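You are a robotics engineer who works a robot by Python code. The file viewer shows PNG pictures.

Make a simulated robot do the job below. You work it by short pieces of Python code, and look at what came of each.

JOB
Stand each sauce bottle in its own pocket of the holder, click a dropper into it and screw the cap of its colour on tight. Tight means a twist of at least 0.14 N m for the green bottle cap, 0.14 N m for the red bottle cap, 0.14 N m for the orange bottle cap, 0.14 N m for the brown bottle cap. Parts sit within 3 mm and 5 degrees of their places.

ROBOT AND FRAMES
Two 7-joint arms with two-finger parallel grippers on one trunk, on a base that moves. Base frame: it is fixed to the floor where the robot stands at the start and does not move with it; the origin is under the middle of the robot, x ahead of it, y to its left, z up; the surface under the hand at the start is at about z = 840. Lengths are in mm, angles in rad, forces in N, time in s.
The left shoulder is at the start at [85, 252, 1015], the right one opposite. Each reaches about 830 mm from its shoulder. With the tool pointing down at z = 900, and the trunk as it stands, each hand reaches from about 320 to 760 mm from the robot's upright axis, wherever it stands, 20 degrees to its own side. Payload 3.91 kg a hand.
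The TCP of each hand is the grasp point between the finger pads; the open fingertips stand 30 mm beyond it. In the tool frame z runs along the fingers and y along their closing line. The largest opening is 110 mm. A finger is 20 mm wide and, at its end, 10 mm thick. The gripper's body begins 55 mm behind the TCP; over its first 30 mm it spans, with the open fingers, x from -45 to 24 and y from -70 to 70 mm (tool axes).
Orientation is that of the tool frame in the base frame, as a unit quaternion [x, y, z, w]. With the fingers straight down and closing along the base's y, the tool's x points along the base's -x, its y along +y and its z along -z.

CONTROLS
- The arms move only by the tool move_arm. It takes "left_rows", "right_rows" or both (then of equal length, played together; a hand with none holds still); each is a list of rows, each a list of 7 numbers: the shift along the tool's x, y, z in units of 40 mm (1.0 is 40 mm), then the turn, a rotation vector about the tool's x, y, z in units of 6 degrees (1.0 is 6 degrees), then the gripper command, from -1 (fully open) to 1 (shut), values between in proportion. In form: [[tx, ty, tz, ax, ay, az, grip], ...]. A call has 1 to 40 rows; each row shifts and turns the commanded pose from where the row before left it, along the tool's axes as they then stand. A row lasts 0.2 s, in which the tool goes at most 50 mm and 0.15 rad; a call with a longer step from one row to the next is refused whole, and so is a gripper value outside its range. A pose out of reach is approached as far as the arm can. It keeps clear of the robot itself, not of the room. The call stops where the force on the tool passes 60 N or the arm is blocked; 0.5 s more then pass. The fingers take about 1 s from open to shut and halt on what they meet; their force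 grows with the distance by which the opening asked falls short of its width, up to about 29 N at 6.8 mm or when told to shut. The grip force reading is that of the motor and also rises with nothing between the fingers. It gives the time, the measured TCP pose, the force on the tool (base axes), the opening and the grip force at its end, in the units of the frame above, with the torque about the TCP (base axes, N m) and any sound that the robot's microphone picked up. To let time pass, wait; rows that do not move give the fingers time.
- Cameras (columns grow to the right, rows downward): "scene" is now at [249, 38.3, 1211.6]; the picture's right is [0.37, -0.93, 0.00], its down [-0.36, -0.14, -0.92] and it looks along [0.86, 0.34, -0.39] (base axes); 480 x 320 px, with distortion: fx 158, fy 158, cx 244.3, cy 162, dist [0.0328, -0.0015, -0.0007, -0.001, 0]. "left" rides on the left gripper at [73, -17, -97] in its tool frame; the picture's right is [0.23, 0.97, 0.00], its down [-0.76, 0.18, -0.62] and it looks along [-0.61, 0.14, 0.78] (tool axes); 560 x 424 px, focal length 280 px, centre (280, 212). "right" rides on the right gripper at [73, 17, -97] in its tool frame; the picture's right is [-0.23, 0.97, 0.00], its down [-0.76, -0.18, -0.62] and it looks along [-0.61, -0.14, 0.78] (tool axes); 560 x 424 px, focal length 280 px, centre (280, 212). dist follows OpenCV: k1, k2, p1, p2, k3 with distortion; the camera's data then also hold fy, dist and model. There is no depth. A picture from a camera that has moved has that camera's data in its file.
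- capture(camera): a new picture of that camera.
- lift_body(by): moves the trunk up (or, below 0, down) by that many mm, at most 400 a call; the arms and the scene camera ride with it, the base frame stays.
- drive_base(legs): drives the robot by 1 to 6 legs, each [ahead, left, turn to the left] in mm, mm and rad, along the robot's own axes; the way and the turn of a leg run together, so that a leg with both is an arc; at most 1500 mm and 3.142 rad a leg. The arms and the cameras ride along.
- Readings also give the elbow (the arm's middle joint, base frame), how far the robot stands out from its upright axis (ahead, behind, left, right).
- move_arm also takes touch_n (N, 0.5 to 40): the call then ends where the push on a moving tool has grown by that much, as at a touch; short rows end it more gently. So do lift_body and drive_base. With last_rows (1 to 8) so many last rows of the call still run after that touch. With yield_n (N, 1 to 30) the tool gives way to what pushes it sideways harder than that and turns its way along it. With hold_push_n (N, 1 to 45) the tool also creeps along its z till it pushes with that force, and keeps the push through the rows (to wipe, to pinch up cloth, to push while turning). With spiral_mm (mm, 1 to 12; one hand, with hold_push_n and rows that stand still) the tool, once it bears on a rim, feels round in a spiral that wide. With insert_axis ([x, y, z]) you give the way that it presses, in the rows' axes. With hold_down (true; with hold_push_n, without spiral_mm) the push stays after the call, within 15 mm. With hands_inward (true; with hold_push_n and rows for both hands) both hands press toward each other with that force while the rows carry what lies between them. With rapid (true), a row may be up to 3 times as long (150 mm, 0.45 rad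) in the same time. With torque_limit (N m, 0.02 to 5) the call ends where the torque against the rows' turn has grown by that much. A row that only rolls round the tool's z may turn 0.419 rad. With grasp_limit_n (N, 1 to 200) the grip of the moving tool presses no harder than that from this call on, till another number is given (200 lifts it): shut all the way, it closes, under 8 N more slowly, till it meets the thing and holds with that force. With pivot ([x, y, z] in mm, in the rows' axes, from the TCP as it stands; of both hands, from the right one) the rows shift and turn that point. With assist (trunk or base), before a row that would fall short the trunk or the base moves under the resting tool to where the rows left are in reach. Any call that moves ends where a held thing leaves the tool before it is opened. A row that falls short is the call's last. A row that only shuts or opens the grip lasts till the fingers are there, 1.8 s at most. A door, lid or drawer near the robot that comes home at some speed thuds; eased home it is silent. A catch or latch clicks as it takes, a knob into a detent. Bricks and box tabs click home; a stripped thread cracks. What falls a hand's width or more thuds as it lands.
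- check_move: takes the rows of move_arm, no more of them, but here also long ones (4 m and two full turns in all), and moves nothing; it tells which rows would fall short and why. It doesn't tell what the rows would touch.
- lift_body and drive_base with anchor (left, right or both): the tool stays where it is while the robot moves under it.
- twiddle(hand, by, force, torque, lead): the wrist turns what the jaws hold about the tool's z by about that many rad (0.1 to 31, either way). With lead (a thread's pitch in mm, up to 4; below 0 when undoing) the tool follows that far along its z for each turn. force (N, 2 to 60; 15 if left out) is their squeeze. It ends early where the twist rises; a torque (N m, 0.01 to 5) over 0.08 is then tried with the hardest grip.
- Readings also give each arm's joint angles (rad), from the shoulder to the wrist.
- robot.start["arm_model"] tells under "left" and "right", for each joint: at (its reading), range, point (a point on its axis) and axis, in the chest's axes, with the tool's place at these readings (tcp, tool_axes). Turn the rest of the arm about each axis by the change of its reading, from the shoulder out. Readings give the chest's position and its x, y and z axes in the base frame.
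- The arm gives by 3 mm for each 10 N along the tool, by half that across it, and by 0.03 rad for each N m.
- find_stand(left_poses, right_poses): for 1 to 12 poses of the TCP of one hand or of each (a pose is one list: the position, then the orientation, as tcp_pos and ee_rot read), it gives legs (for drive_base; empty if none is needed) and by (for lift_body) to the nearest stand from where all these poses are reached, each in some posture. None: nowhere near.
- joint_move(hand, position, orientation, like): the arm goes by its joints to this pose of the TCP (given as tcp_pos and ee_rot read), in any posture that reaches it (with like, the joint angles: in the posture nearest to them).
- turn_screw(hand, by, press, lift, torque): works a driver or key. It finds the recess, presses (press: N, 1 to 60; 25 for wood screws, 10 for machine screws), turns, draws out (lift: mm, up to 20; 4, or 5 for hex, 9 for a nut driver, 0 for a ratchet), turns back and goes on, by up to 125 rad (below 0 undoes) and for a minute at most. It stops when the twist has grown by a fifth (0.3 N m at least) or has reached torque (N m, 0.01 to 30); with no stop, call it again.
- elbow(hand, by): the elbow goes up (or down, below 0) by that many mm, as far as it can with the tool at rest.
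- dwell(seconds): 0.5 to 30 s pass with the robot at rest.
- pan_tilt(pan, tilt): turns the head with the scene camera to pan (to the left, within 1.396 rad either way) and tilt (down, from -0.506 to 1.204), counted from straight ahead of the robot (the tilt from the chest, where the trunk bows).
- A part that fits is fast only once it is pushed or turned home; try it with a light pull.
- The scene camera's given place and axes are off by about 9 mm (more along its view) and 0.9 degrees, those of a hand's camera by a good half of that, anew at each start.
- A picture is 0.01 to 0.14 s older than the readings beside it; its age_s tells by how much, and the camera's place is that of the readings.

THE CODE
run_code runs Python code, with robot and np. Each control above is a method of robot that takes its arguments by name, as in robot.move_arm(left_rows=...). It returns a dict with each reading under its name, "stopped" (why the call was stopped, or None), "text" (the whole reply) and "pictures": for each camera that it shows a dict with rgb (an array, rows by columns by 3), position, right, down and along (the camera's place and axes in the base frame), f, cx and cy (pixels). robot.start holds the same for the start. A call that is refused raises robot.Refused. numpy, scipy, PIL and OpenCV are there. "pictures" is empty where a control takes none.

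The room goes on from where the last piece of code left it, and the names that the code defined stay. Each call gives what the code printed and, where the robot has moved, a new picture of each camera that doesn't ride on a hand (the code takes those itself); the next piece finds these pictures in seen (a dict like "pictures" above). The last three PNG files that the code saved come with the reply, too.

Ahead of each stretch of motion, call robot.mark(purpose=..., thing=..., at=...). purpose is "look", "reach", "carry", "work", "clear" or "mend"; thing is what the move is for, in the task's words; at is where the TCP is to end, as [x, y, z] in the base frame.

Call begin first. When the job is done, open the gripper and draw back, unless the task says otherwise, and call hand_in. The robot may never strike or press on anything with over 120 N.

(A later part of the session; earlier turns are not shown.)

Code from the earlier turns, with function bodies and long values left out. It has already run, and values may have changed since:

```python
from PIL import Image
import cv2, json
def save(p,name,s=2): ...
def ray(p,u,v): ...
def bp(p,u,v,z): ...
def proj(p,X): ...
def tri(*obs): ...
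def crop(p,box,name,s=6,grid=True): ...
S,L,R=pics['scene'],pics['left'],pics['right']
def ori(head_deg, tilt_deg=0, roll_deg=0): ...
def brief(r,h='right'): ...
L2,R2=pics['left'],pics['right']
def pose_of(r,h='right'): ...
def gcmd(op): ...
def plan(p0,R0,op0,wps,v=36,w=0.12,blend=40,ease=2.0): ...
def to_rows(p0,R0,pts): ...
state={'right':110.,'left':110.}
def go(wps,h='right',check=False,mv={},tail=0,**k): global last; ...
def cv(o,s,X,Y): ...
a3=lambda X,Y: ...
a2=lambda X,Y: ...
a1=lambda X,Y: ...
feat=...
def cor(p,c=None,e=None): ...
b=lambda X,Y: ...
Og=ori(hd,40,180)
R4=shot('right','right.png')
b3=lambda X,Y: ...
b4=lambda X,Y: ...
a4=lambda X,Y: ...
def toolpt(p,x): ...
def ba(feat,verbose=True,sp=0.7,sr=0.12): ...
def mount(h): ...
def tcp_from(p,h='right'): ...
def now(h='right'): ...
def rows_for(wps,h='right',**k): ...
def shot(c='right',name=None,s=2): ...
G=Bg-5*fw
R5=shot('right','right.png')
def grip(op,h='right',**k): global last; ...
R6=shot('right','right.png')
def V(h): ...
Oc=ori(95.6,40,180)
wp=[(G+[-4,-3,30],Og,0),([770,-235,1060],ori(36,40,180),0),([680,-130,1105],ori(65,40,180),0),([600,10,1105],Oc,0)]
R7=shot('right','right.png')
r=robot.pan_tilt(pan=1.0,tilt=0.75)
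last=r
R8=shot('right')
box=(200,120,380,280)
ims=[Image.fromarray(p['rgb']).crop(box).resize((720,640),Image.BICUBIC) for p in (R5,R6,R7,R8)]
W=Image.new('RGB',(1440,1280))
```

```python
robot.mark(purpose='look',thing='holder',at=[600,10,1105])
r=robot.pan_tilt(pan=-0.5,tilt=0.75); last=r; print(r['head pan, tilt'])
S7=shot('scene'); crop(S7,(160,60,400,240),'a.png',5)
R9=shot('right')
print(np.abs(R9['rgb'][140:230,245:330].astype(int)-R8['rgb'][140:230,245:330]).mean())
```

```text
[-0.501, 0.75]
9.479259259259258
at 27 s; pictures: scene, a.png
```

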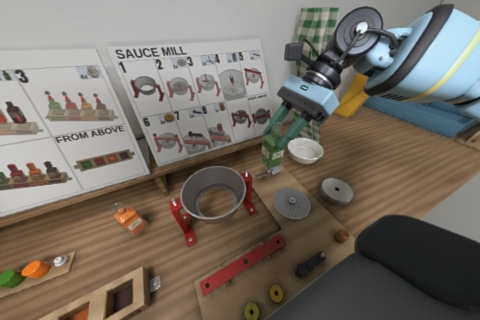

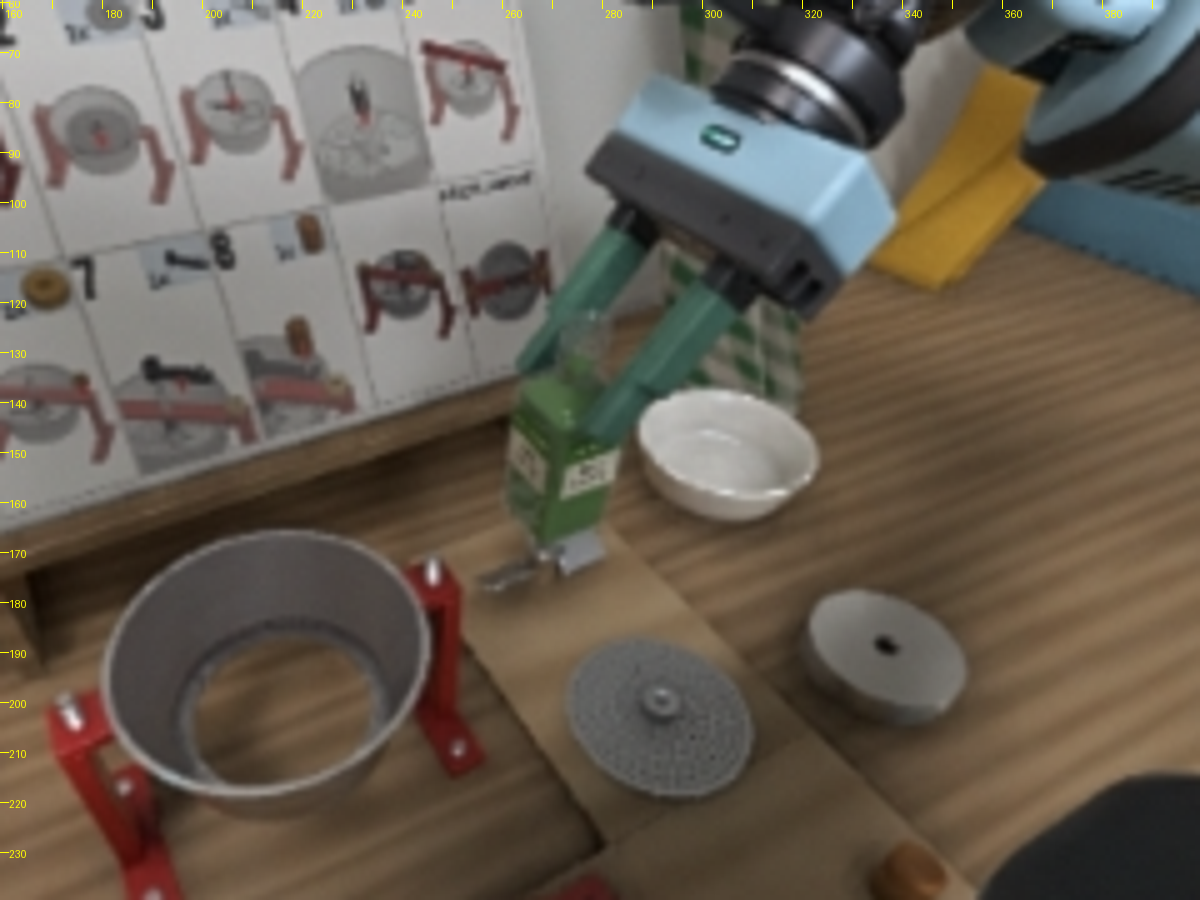

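```python
def green_blob(p):
    a=p['rgb'][130:240,235:345].astype(float); m=(a[...,1]>1.35*a[...,2])&(a[...,1]>1.15*a[...,0])
    return m.sum(),np.argwhere(m).mean(0)
for p in (R7,R8,R9): print(green_blob(p))
g=lambda p:cv2.GaussianBlur(cv2.cvtColor(p['rgb'],cv2.COLOR_RGB2GRAY),(0,0),1)[140:228,245:333].astype(np.float32)
w=np.eye(2,3,dtype=np.float32); cc,w=cv2.findTransformECC(g(R8),g(R9),w,cv2.MOTION_AFFINE); print(cc,w)
if abs(np.sqrt(np.linalg.det(w[:,:2]))-1)<0.015:
    robot.mark(purpose='carry',thing='green sauce bottle',at=[465,514,1105])
    r=robot.drive_base(legs=[[-86,515,0]]); last=r; brief(r)
    R10=shot('right','right.png'); L3=shot('left')
```

```text
(np.int64(2812), array([48.929, 51.435]))
(np.int64(3802), array([53.376, 50.408]))
(np.int64(2090), array([47.261, 51.976]))
0.8972408654221714 [[ 1.002  0.005 -0.493]
 [-0.013  0.992  0.921]]
t 32.4 stopped None | right tcp [467.2, 512.4, 1103.9] rot [0.623, 0.703, 0.227, -0.257] F [-0.3, -0.5, -1.4] T [0.0, -0.01, -0.03] open 41.8 gf 28.4
   joints [2.405, 1.267, -1.618, 1.946, -0.831, 1.34, -0.871] elbow [257.3, 194.1, 1173.5] base [5.9, 732.6, 0.112] chest [54.1, 734.9, 1139.8]
at 32 s; pictures: scene, right.png
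```

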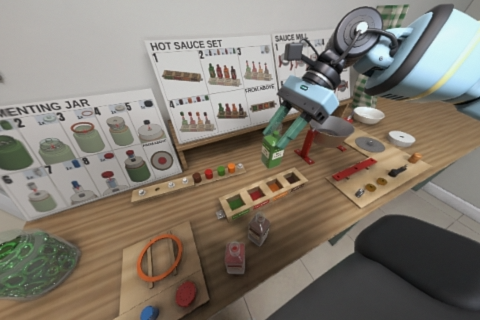

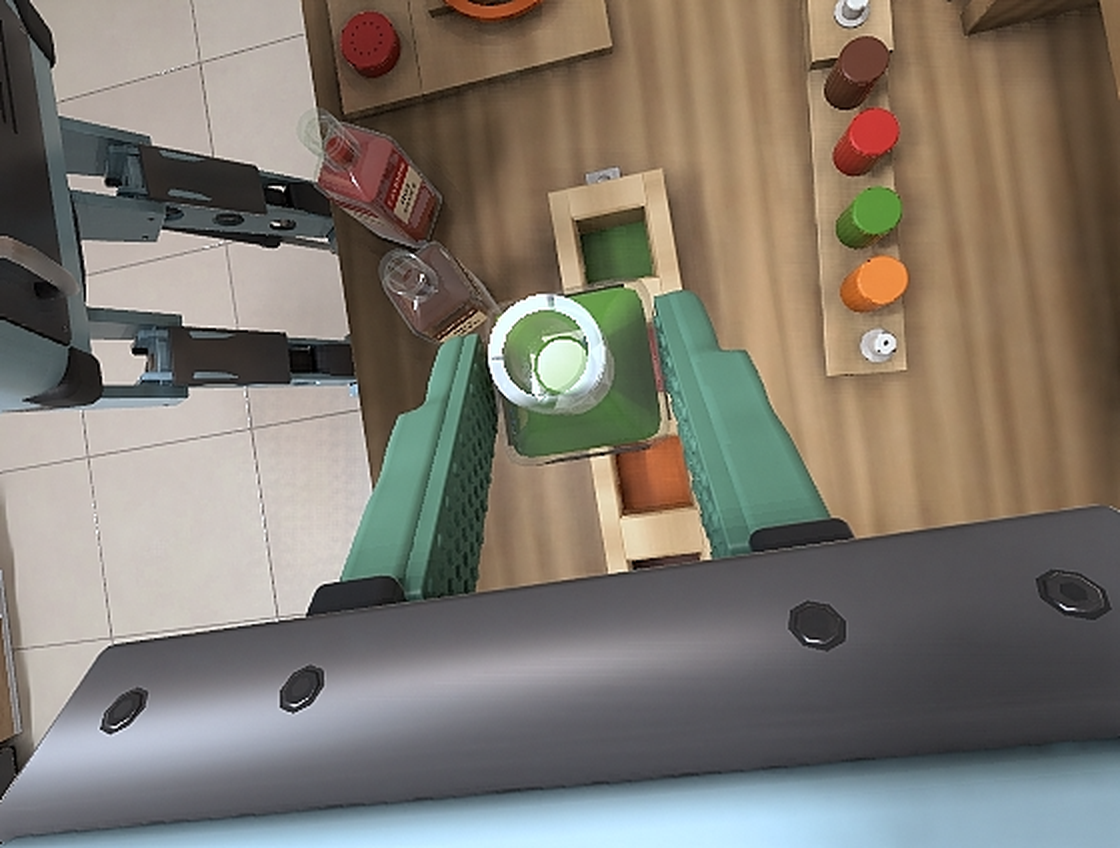

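```python
crop(R10,(235,75,365,295),'a.png',6)
crop(R10,(390,0,470,200),'b.png',6)
crop(R2,(400,20,560,90),'c.png',9)
```

```text
at 32 s; pictures: a.png, b.png, c.png
```

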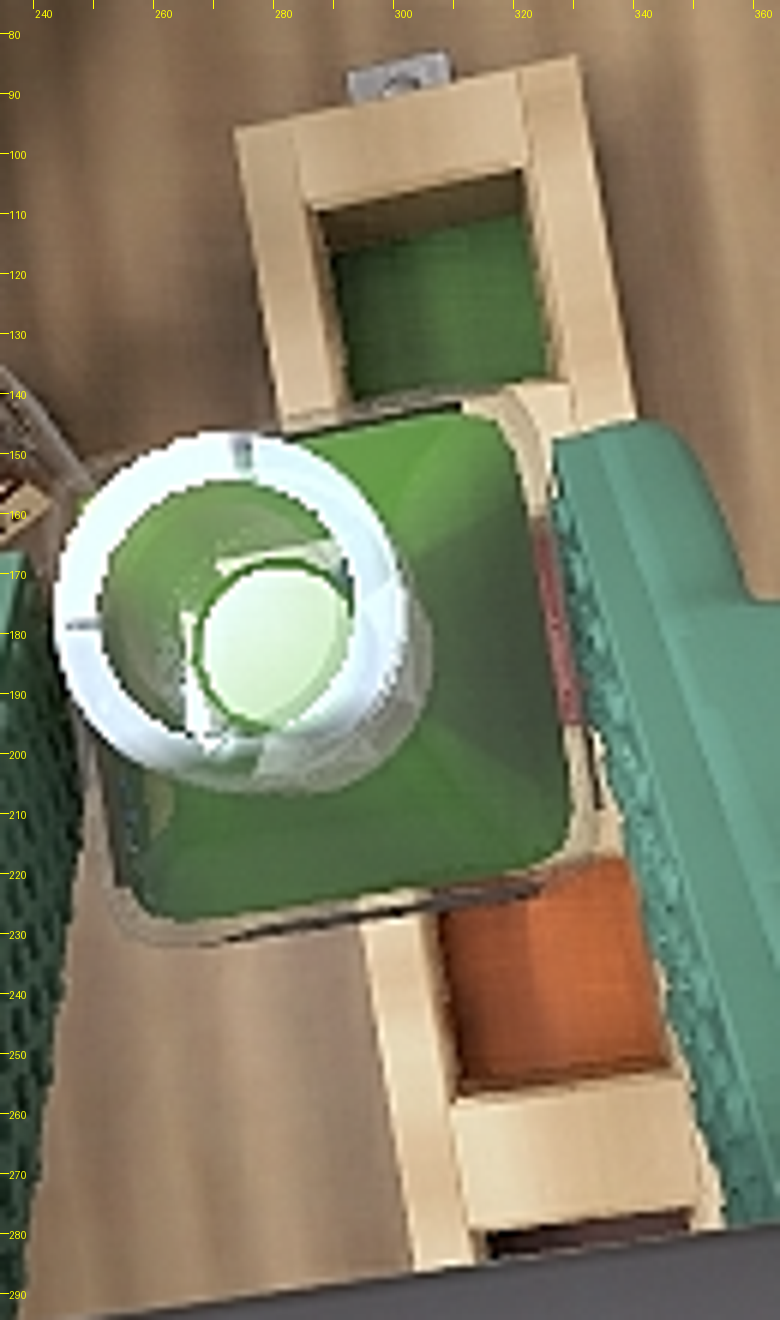

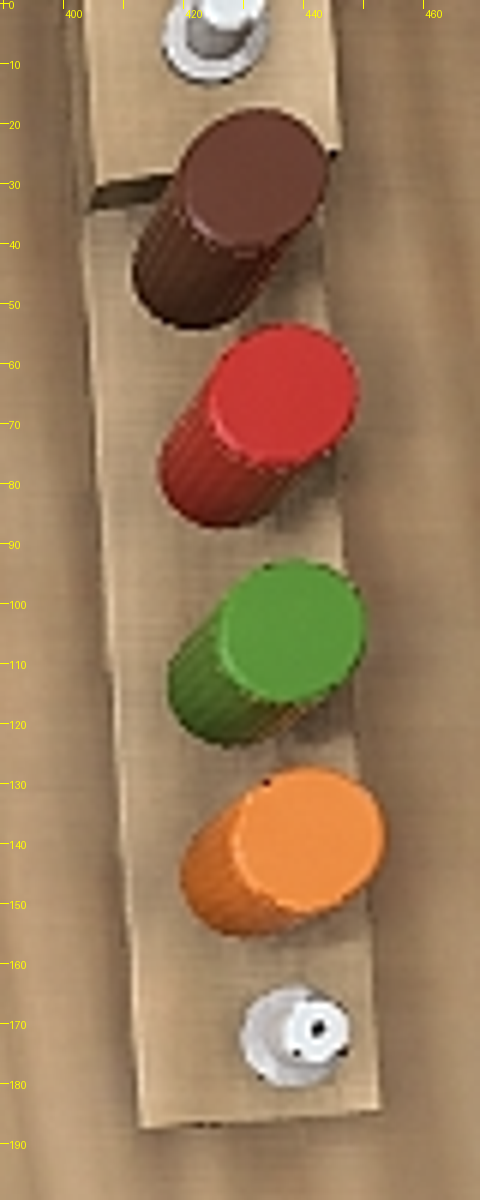

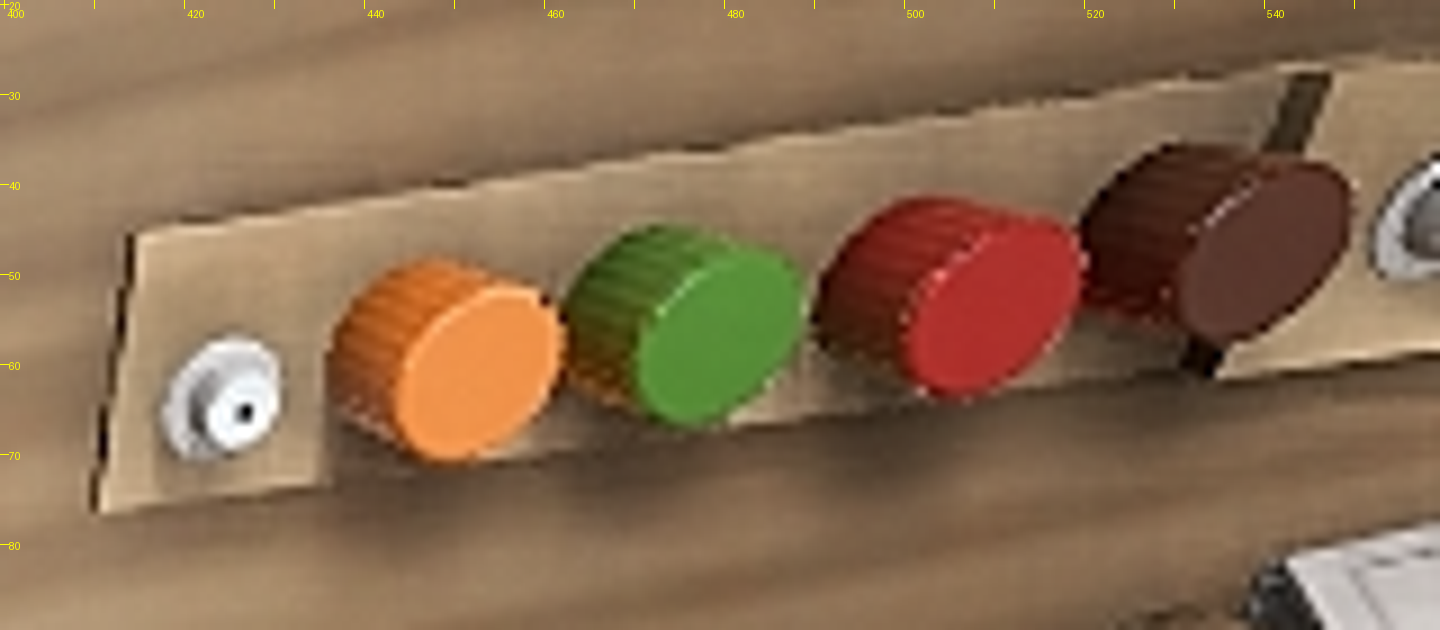

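```python
t10=lambda X,Y:(R10,*cv((390,0),6,X,Y)); t2=lambda X,Y:(R2,*cv((400,20),9,X,Y)); h10=lambda X,Y:(R10,*cv((235,75),6,X,Y))
feat.update({'d0':[t10(317,1028),t2(245,411)],'tr1':[t10(141,1127),t2(135,237)],'tr2':[t10(382,1109),t2(99,514)],
 'capO':[t10(308,838),t2(479,372)],'capG':[t10(294,630),t2(721,335)],'capR':[t10(284,393),t2(994,305)],'capB':[t10(255,179),t2(1266,252)]})
P,E=ba(feat)
c=cor(R10)
for z in (870,875):
    print(z,[bp(c,*h10(*q)[1:],z).round(1) for q in [(307,212),(523,168),(559,381),(235,129),(577,55),(454,1101),(677,1069)]])
crop(R7,(230,100,440,290),'a.png',6)
```

```text
cal {'right': array([-3.466, -1.519,  3.542, -0.369,  0.289, -0.088]), 'left': array([-0.,  0., -0., -0., -0., -0.])} g [-0.112  0.922 -1.176] sd [0.506 1.215 1.739 0.185 0.174 0.1   3.5   3.5   3.5   0.4   0.4   0.4  ] rms px 0.1448848256294501 finger res [ 0.144 -0.225 -0.149  0.57  -0.315  0.232  0.196 -1.809  0.086  0.006
 -0.028  0.098  0.131 -0.133 -0.158  0.099]
shaft [687.2 -35.6 957.8] [0.1, 0.1, 0.4]
bfl [737.9  49.  850.7] [0.2, 0.3, 0.2]
bfr [ 753.6 -106.4  852.3] [0.2, 0.2]
scr [579.7  78.8 850.9] [0.1, 0.1]
fnr [567.2  65.5 846.6] [0.2, 0.3]
ffl [664.   99.5 848.1] [0.1, 0.2]
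bl1 [695.9  16.9 859.4] [0.2, 0.2, 0.2, 0.1]
bl2 [706.1 -86.  875.4] [0.1, 0.6, 0.3]
lscr [560.5 267.3 850.8] [0.1, 0.1]
lf1 [548.9 253.3 845.5] [0.0, 0.0]
lf2 [546.  278.7 846.1] [0.1, 0.1]
disc [554.  -49.4 865.9] [0.2, 0.2]
bic [491.6  25.7 851. ] [0.2, 0.2]
stud [615.7  83.5 989.7] [0.3, 0.4]
gliq [ 869.2 -186.6  949.6] [0.1, 0.1]
gneck [ 869.6 -186.4  966.8] [0.2, 0.1]
d0 [628.1 551.7 865.2] [0.0, 0.1]
tr1 [601.3 536.1 842.1] [0.2, 0.3]
tr2 [648.2 536.2 844.8] [0.1, 0.1]
capO [624.8 587.7 874.5] [0.0, 0.1]
capG [624.3 628.1 875.4] [0.2, 0.3]
capR [626.3 675.5 873.2] [0.2, 0.3]
capB [623.  717.5 875. ] [0.0, 0.0]
[[ 0.317  0.13  -0.29  -0.028  0.001  0.015]
 [-0.093  0.347 -0.184 -0.001 -0.015  0.045]
 [ 0.227 -0.233  0.011  0.019  0.035  0.025]
 [-0.3   -0.223  0.287  0.035  0.031 -0.036]
 [-0.029  0.172  0.202 -0.061 -0.017 -0.012]]
870 [array([444.9, 644.5, 870. ]), array([490.8, 648.7, 870. ]), array([495.5, 603.4, 870. ]), array([430.5, 664. , 870. ]), array([503.3, 671. , 870. ]), array([464.9, 454.6, 870. ]), array([510.9, 459.5, 870. ])]
875 [array([445.4, 642.6, 875. ]), array([490.6, 646.7, 875. ]), array([495.3, 602. , 875. ]), array([431.2, 661.8, 875. ]), array([502.9, 668.7, 875. ]), array([465.1, 455.3, 875. ]), array([510.4, 460.2, 875. ])]
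at 32 s; pictures: a.png
```

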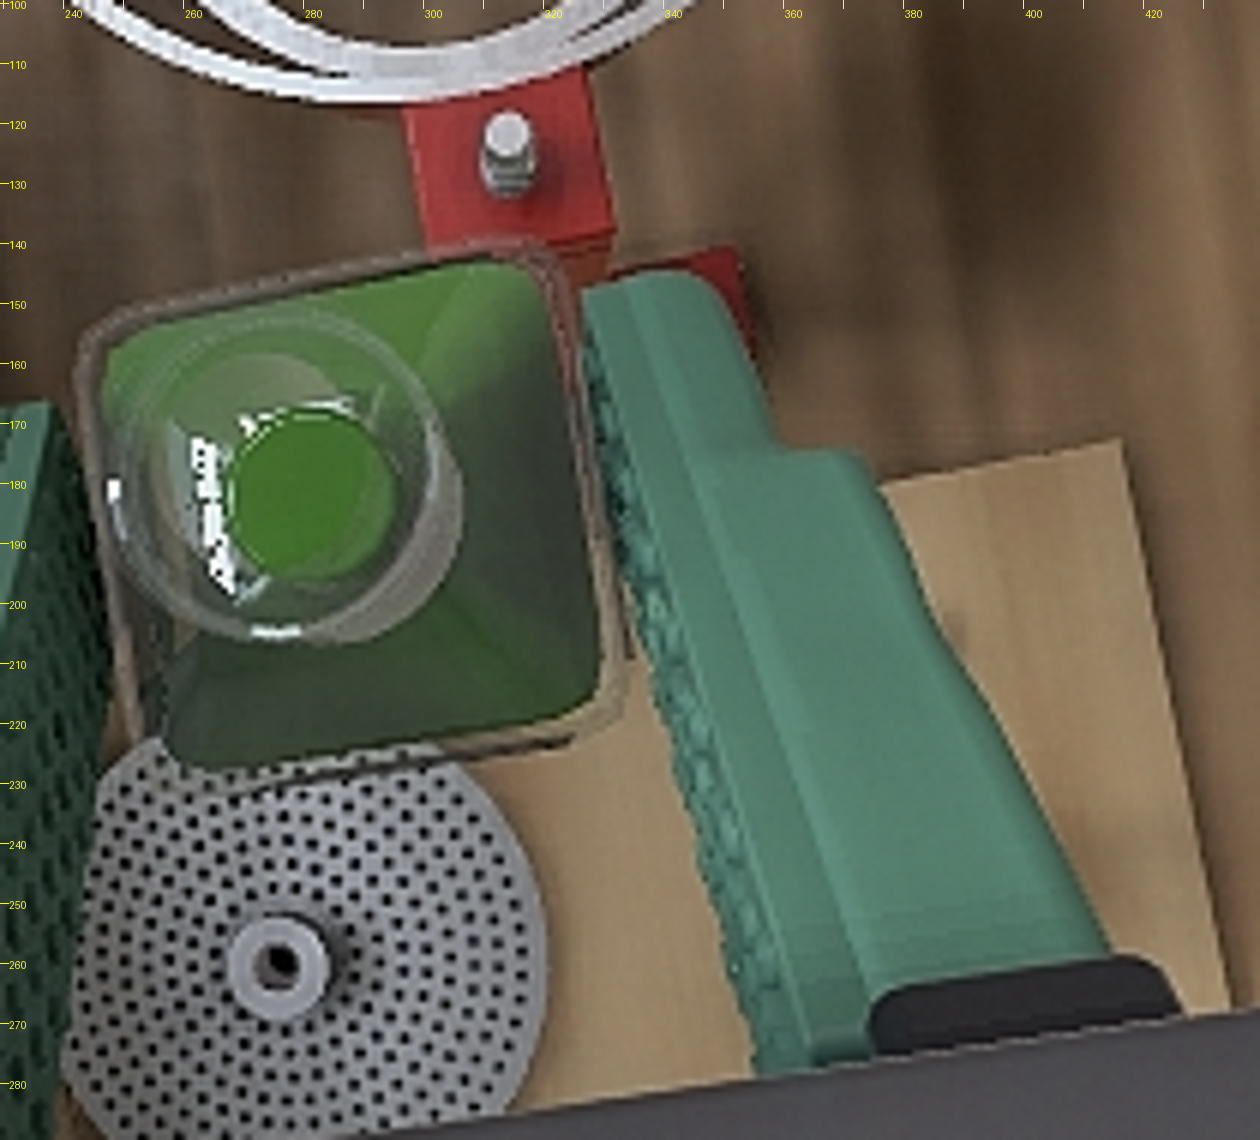

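```python
s7=lambda X,Y:(R7,*cv((230,100),6,X,Y))
feat['stud'].append(s7(507,133)); feat['disc'].append(s7(277,968)); feat['bfl'].append(s7(1120,437))
Oc=ori(96,40,180)
robot.mark(purpose='carry',thing='green sauce bottle',at=[470,617,940])
go([([478,545,1010],Oc,0)],v=24,ease=3,tail=1)
R11=shot('right','right.png'); print(R11['tp'])
crop(R11,(220,20,380,300),'a.png',5)
```

```text
t 34.6 stopped None | right tcp [477.6, 546.7, 1006.7] rot [0.627, 0.7, 0.23, -0.254] F [0.3, -0.4, -2.5] T [-0.03, 0.02, -0.01] open 41.8 gf 28.6
   joints [2.262, 1.213, -1.744, 2.0, -0.955, 1.091, -0.923] elbow [276.0, 205.1, 1149.9] base [5.9, 732.8, 0.112] chest [53.6, 735.7, 1137.6]
   >> right joints allow a turn about the tool's z of: [4.189, -2.094]
[ 477.913  546.446 1007.929]
at 35 s; pictures: scene, right.png, a.png
```

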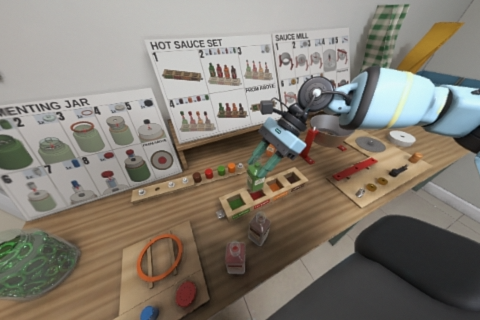

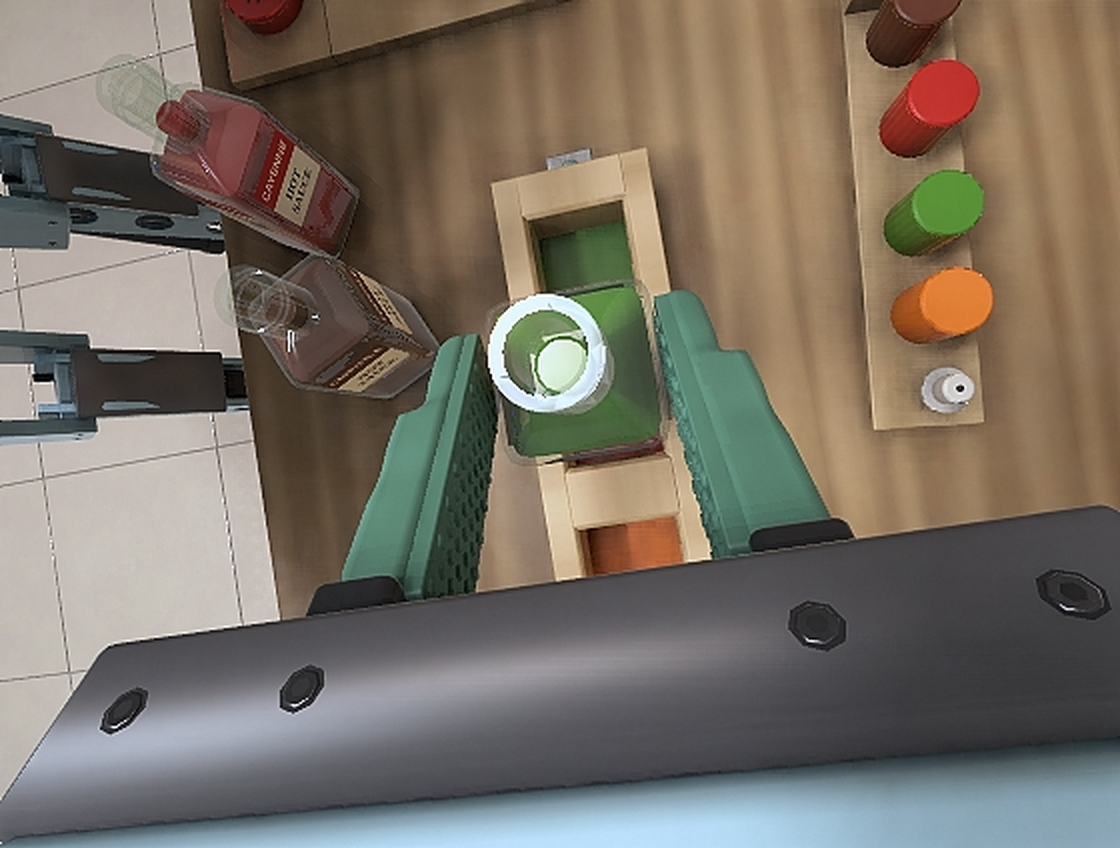

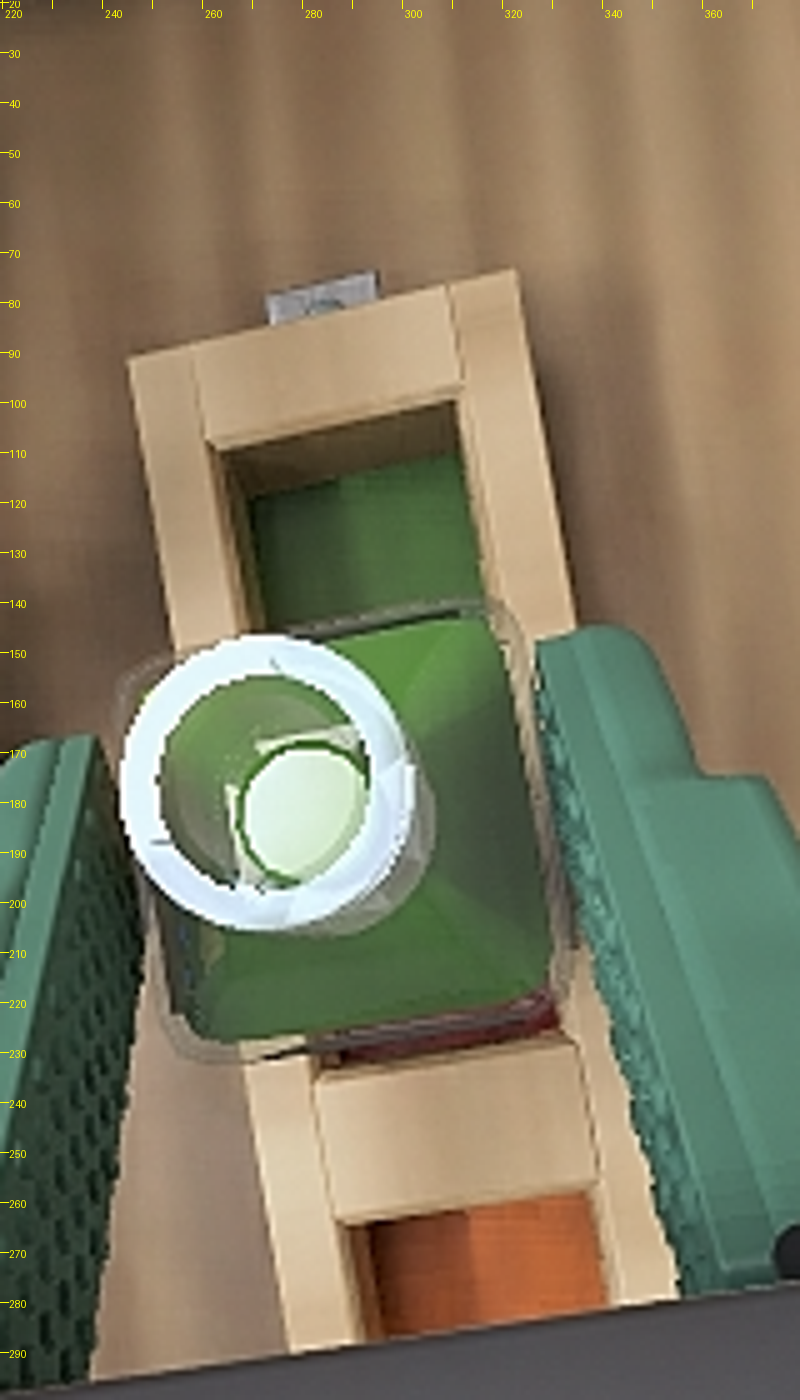

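```python
h11=lambda X,Y:(R11,*cv((220,20),5,X,Y))
feat.update({'hNL':[h10(235,129),h11(129,359)],'hFL':[h10(577,55),h11(516,269)],'tab1':[h10(346,72),h11(265,297)],'tab2':[h10(449,51),h11(378,271)]})
crop(R11,(410,0,510,225),'b.png',6)
crop(R11,(230,130,350,245),'a.png',10)
crop(R,(505,5,560,100),'c.png',10)
```

```text
at 35 s; pictures: b.png, a.png, c.png
```

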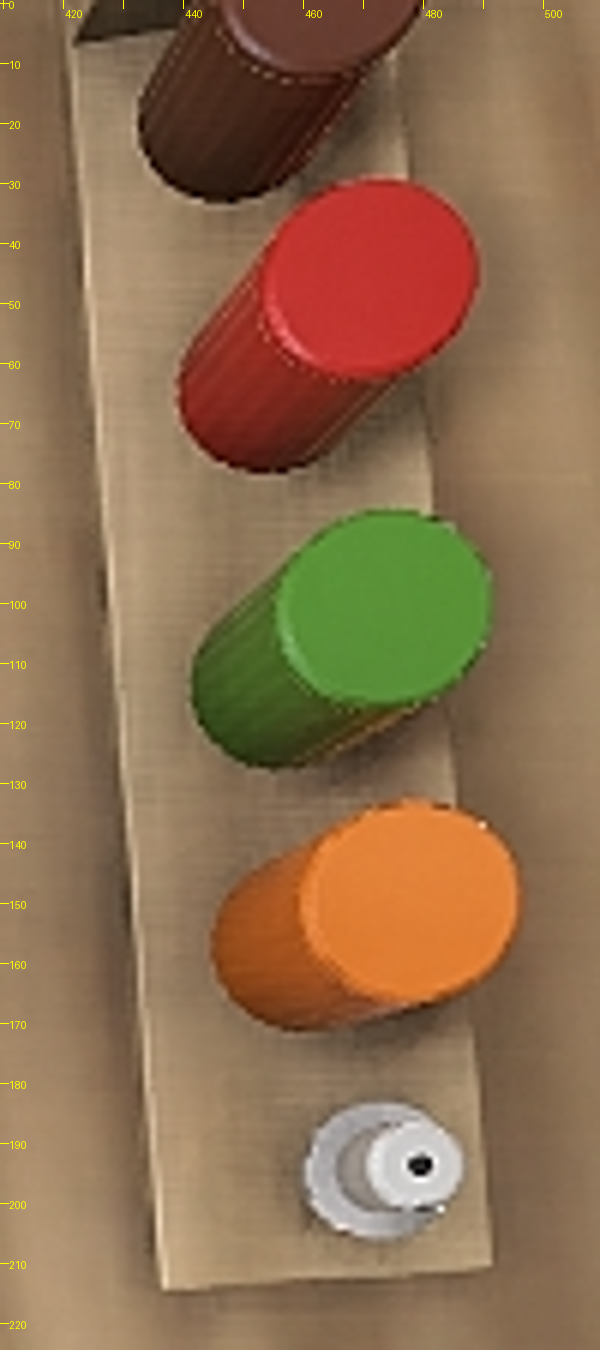

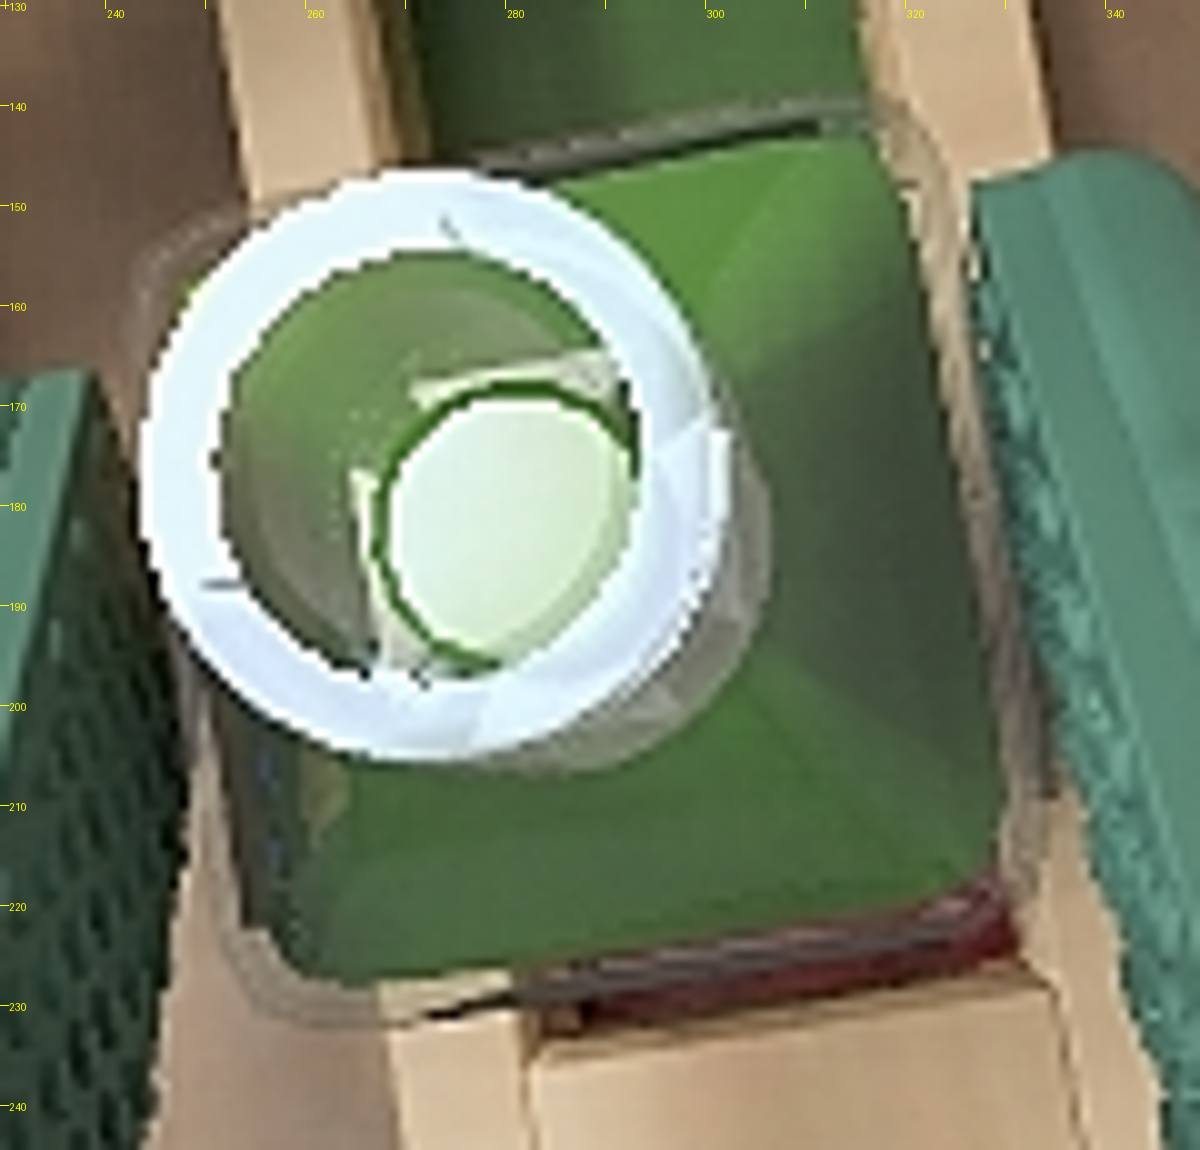

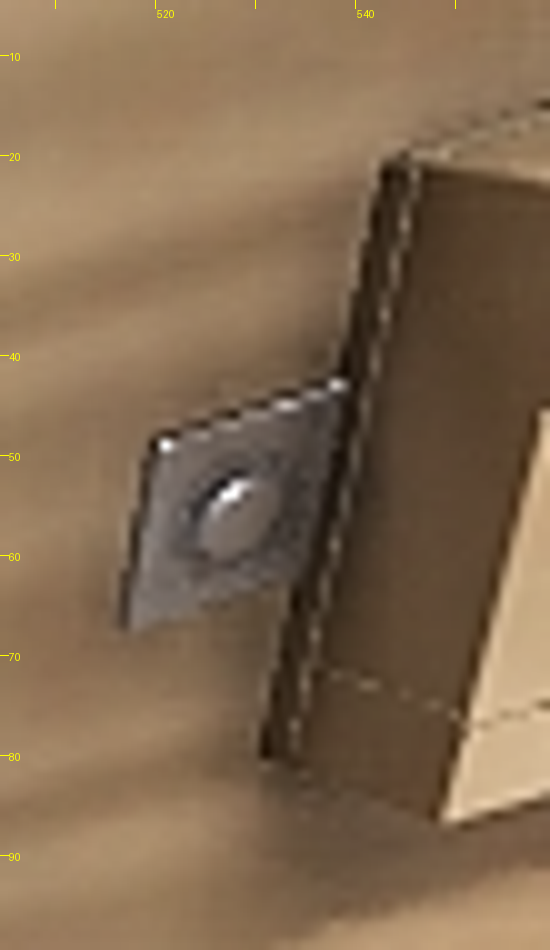

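```python
t11=lambda X,Y:(R11,*cv((410,0),6,X,Y)); n11=lambda X,Y:cv((230,130),10,X,Y)
feat['d0'].append(t11(420,1165)); feat['tr1'].append(t11(164,1289)); feat['tr2'].append(t11(492,1266))
feat['capO'].append(t11(411,900)); feat['capG'].append(t11(386,606)); feat['capR'].append(t11(371,277))
P,E=ba(feat)
c=cor(R11,e=E[id(R11)]); zt=(P['hNL'][2]+P['hFL'][2])/2; print('holder top',zt)
Q=np.array([bp(c,*h11(*q)[1:],zt) for q in [(207,441),(463,385),(317,1079),(575,1040),(336,1217),(598,1181)]]); print(Q)
c10=cor(R10,e=E[id(R10)]); print(np.array([bp(c10,*h10(*q)[1:],zt) for q in [(454,1101),(680,1069),(470,1226),(697,1200)]]))
print('far right corner',bp(cor(R),*cv((505,5),10,444,824),zt))
# held bottle: edges of the shoulder, for trial heights
edges={'far':[(480,165),(790,103)],'right':[(955,200),(1050,780)],'near':[(440,1022),(940,950)],'left':[(180,680),(215,900)]}
hv=np.array([np.cos(np.radians(96)),np.sin(np.radians(96)),0]); rv=np.array([hv[1],-hv[0],0])
for dz in (-6,-9,-12):
    z=R11['tp'][2]+dz
    print(dz,{k:[(round((bp(c,*n11(*q),z)-R11['tp'])@hv,1),round((bp(c,*n11(*q),z)-R11['tp'])@rv,1)) for q in v] for k,v in edges.items()})
for dz in (28,31,34):
    z=R11['tp'][2]+dz; ring=[bp(c,*n11(*q),z)-R11['tp'] for q in [(140,466),(728,466),(434,169),(434,765)]]
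    m=np.mean(ring,0); print(dz,'ring centre',m@hv,m@rv,'dia',np.linalg.norm(ring[0]-ring[1]),np.linalg.norm(ring[2]-ring[3]))
c4=cor(R4,e=E[id(R4)]); print('neck dia on table',np.linalg.norm(bp(c4,*b4(132,335)[1:],P['gneck'][2])-bp(c4,*b4(594,330)[1:],P['gneck'][2])))
```

```text
cal {'right': array([-3.375, -1.31 ,  3.219, -0.381,  0.254, -0.078]), 'left': array([ 0.,  0., -0.,  0.,  0.,  0.])} g [-0.111  0.93  -1.558] sd [0.413 1.035 1.484 0.162 0.142 0.086 3.5   3.5   3.5   0.4   0.4   0.4  ] rms px 0.1427929952345264 finger res [ 0.128 -0.201 -0.148  0.58  -0.334  0.214  0.198 -1.827  0.096  0.035
 -0.005  0.111  0.121 -0.166 -0.148  0.07 ]
shaft [687.1 -35.7 958.4] [0.1, 0.2, 0.4]
bfl [737.8  49.1 851.3] [0.3, 0.3, 0.1, 0.3]
bfr [ 753.3 -106.3  853.1] [0.2, 0.2]
scr [579.6  78.7 851.7] [0.1, 0.2]
fnr [567.   65.5 847.4] [0.2, 0.3]
ffl [663.9  99.5 848.9] [0.1, 0.2]
bl1 [695.7  16.8 860. ] [0.2, 0.2, 0.2, 0.1]
bl2 [705.9 -86.  876. ] [0.1, 0.6, 0.3]
lscr [560.5 267.2 851.3] [0.1, 0.2]
lf1 [548.8 253.2 846.1] [0.0, 0.0]
lf2 [546.  278.6 846.7] [0.0, 0.1]
disc [553.6 -49.2 867. ] [0.2, 0.3, 0.2]
bic [491.5  25.7 851.7] [0.2, 0.2]
stud [615.6  83.3 990.2] [0.3, 0.4, 0.0]
gliq [ 868.9 -186.7  950.2] [0.1, 0.1]
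gneck [ 869.3 -186.6  967.4] [0.2, 0.1]
d0 [628.2 551.7 865.4] [0.1, 0.1, 0.0]
tr1 [601.3 535.7 843.6] [0.5, 0.2, 0.2]
tr2 [648.4 536.2 844.5] [0.1, 0.2, 0.1]
capO [625.2 588.  873.8] [0.1, 0.1, 0.1]
capG [625.  629.  873.8] [0.3, 0.3, 0.2]
capR [626.5 675.6 873.2] [0.2, 0.3, 0.1]
capB [623.4 718.  874.3] [0.0, 0.0]
hNL [430.5 662.3 872.1] [0.1, 0.1]
hFL [502.8 668.6 873.9] [0.0, 0.0]
tab1 [452.6 686.6 840.1] [0.0, 0.0]
tab2 [476.5 687.2 843.1] [0.1, 0.1]
[[ 0.302  0.103 -0.361 -0.019 -0.009  0.016]
 [-0.056  0.359 -0.181  0.005 -0.016  0.042]
 [ 0.232 -0.249 -0.019  0.02   0.051  0.026]
 [ 0.027  0.116  0.129 -0.028 -0.003  0.018]
 [-0.378 -0.243  0.25   0.036  0.022 -0.034]
 [-0.011  0.083  0.113 -0.048 -0.001 -0.039]
 [-0.025  0.083  0.063 -0.003 -0.012  0.022]]
holder top 873.0072045173177
[[444.496 644.803 873.007]
 [492.021 649.369 873.007]
 [457.328 525.826 873.007]
 [504.04  530.237 873.007]
 [459.178 500.56  873.007]
 [506.391 505.03  873.007]]
[[464.875 454.359 873.007]
 [511.123 459.225 873.007]
 [466.658 428.375 873.007]
 [512.916 432.484 873.007]]
far right corner [534.937 372.798 873.007]
-6 {'far': [(np.float64(28.7), np.float64(-0.1)), (np.float64(28.6), np.float64(14.0))], 'right': [(np.float64(22.9), np.float64(20.4)), (np.float64(-2.9), np.float64(20.1))], 'near': [(np.float64(-9.0), np.float64(-8.4)), (np.float64(-9.5), np.float64(14.2))], 'left': [(np.float64(8.3), np.float64(-17.6)), (np.float64(-1.9), np.float64(-17.7))]}
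-9 {'far': [(np.float64(29.5), np.float64(-0.4)), (np.float64(29.4), np.float64(14.1))], 'right': [(np.float64(23.6), np.float64(20.6)), (np.float64(-2.9), np.float64(20.3))], 'near': [(np.float64(-9.2), np.float64(-8.9)), (np.float64(-9.6), np.float64(14.2))], 'left': [(np.float64(8.6), np.float64(-18.4)), (np.float64(-1.8), np.float64(-18.4))]}
-12 {'far': [(np.float64(30.3), np.float64(-0.7)), (np.float64(30.2), np.float64(14.1))], 'right': [(np.float64(24.3), np.float64(20.8)), (np.float64(-2.9), np.float64(20.4))], 'near': [(np.float64(-9.3), np.float64(-9.4)), (np.float64(-9.7), np.float64(14.2))], 'left': [(np.float64(8.9), np.float64(-19.1)), (np.float64(-1.8), np.float64(-19.2))]}
28 ring centre 10.203547443919804 0.30803782495102533 dia 19.5693584767115 19.58113219531983
31 ring centre 9.715403688013007 0.7334426183022286 dia 18.920835647110014 18.93221918811934
34 ring centre 9.227259932106207 1.1588474116534602 dia 18.27231281750858 18.283306180918853
neck dia on table 19.885770271421766
at 35 s; pictures: none, as the robot has not moved
```

```python
hh=5.75; ax=np.array([-np.sin(np.radians(hh)),np.cos(np.radians(hh))])
pk={k:np.array([470.6,623.6])-72.55*i*ax for i,k in enumerate(['green','red','orange','brown'])}; print(pk)
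Oc=ori(90+hh,40,180); T=pk['green']-11.4*ax
robot.mark(purpose='carry',thing='green sauce bottle',at=[*map(float,T),945])
go([([*T,1000],Oc,0),([*T,982],Oc,0)],v=16,ease=2,tail=1,blend=12)
R12=shot('right','right.png'); print(T,R12['tp'])
```

```text
{'green': array([470.6, 623.6]), 'red': array([477.869, 551.415]), 'orange': array([485.137, 479.23 ]), 'brown': array([492.406, 407.045])}
t 36.5 stopped None | right tcp [473.0, 611.8, 981.2] rot [0.631, 0.697, 0.23, -0.253] F [-0.7, -0.5, -2.6] T [-0.02, 0.01, 0.01] open 41.8 gf 28.8
   joints [2.201, 1.07, -1.752, 2.051, -1.075, 0.934, -0.752] elbow [314.6, 233.1, 1149.6] base [5.9, 732.8, 0.112] chest [53.5, 735.6, 1137.6]
   >> right joints allow a turn about the tool's z of: [4.189, -2.269]
[471.742 612.257] [473.921 610.818 982.976]
at 37 s; pictures: scene, right.png
```

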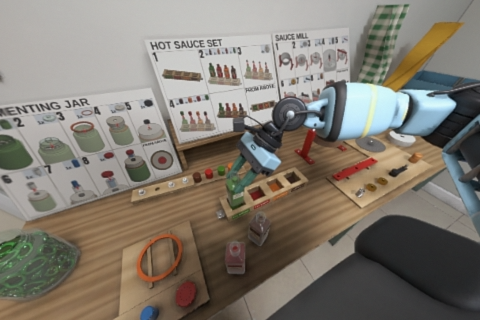

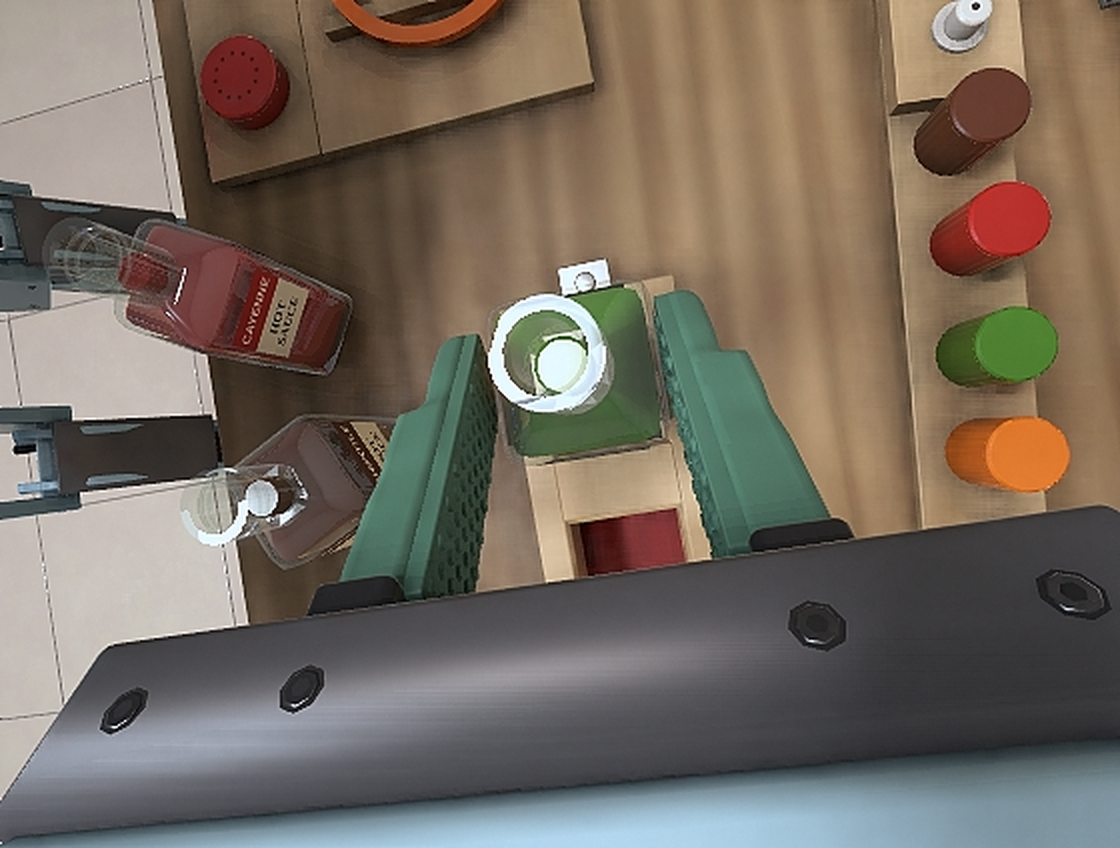

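```python
from PIL import ImageDraw
def overlay(p,box,name,s,pts=(),lines=(),e=None):
    crop(p,box,name,s); im=Image.open(name); d=ImageDraw.Draw(im); c=cor(p,e=e)
    f=lambda X:[((u-box[0]+.5)*s,(v-box[1]+.5)*s) for u,v in proj(c,X)]
    if len(pts):
        for x,y in f(pts): d.line([(x-5,y),(x+5,y)],fill=(0,255,255)); d.line([(x,y-5),(x,y+5)],fill=(0,255,255))
    for l in lines: d.line(f(l),fill=(255,0,255))
    im.save(name)
def square(cx,z,h,hd):
    a=np.radians(hd); u=np.array([np.cos(a),np.sin(a),0]); v=np.array([-u[1],u[0],0]); c=np.array([cx[0],cx[1],z])
    return [c+h*(i*u+j*v) for i,j in [(1,1),(1,-1),(-1,-1),(-1,1),(1,1)]]
def circle(c,r,n=40):
    t=np.linspace(0,2*np.pi,n); return np.array(c)+r*np.stack([np.cos(t),np.sin(t),0*t],1)
overlay(R12,(230,115,370,300),'a.png',7,[P[k] for k in ('tab1','tab2','hNL','hFL')],[square(pk[k],873,23.6,hh) for k in ('green','red')])
```

```text
at 37 s; pictures: a.png
```

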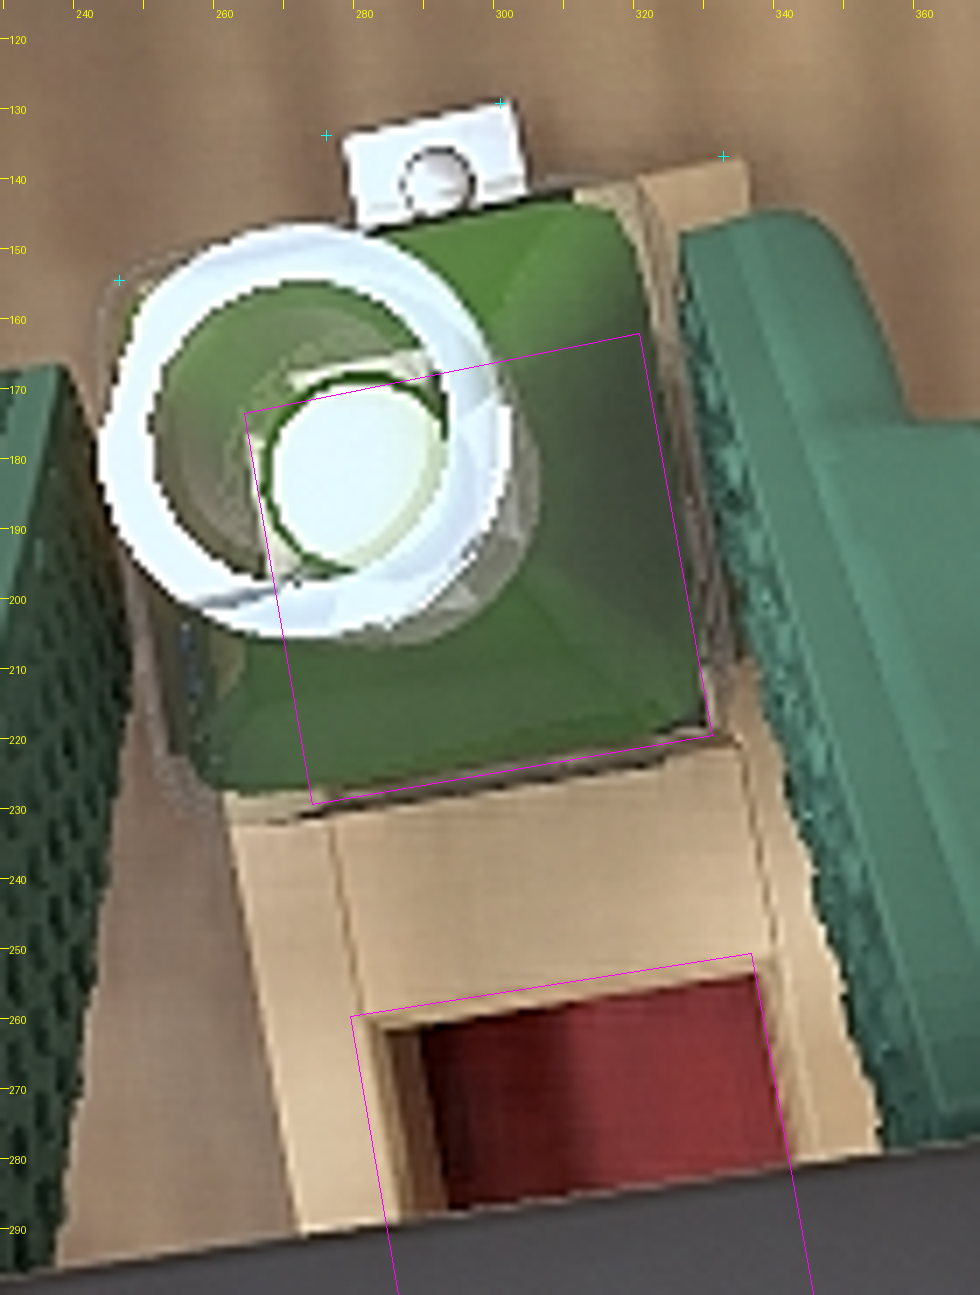

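```python
def rel(ds,op=None,h='right',mv={},tail=0,Q=None,**k):
    """ds: list of cumulative base-frame offsets"""
    global last
    p0,R0=now(h); op=state[h] if op is None else op
    rows=to_rows(p0,R0,plan(p0,R0,state[h],[(p0+np.array(d,float),R0 if Q is None else Q,op) for d in ds],**k))
    rows+= [[0,0,0,0,0,0,rows[-1][6]]]*tail
    r=robot.move_arm(**{h+'_rows':rows},**mv); last=r; state[h]=op; brief(r,h); return r
robot.mark(purpose='carry',thing='green sauce bottle',at=[*map(float,T),945])
rel([[0,1,-6],[0,1,-44]],v=4,ease=1,blend=3,mv=dict(touch_n=4))
R13=shot('right','right.png'); print(R13['tp'])
```

```text
t 38.3 stopped stopped in row 6 (right hand): the force on the tool changed by as much as was asked; the commanded pose now lies on the row's line, as far along as the tool got | right tcp [470.6, 612.6, 970.4] rot [0.63, 0.697, 0.23, -0.254] F [0.0, -0.3, -1.6] T [-0.01, 0.01, -0.01] open 41.6 gf 28.7
   joints [2.171, 1.068, -1.758, 2.054, -1.098, 0.913, -0.757] elbow [314.1, 232.0, 1146.1] base [5.9, 732.8, 0.112] chest [53.5, 735.6, 1137.6]
   >> right joints allow a turn about the tool's z of: [4.189, -2.269]
   >> stopped in row 6 (right hand): the force on the tool changed by as much as was asked; the commanded pose now lies on the row's line, as far along as the tool got
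[471.501 612.123 969.542]
at 38 s; pictures: scene, right.png
```

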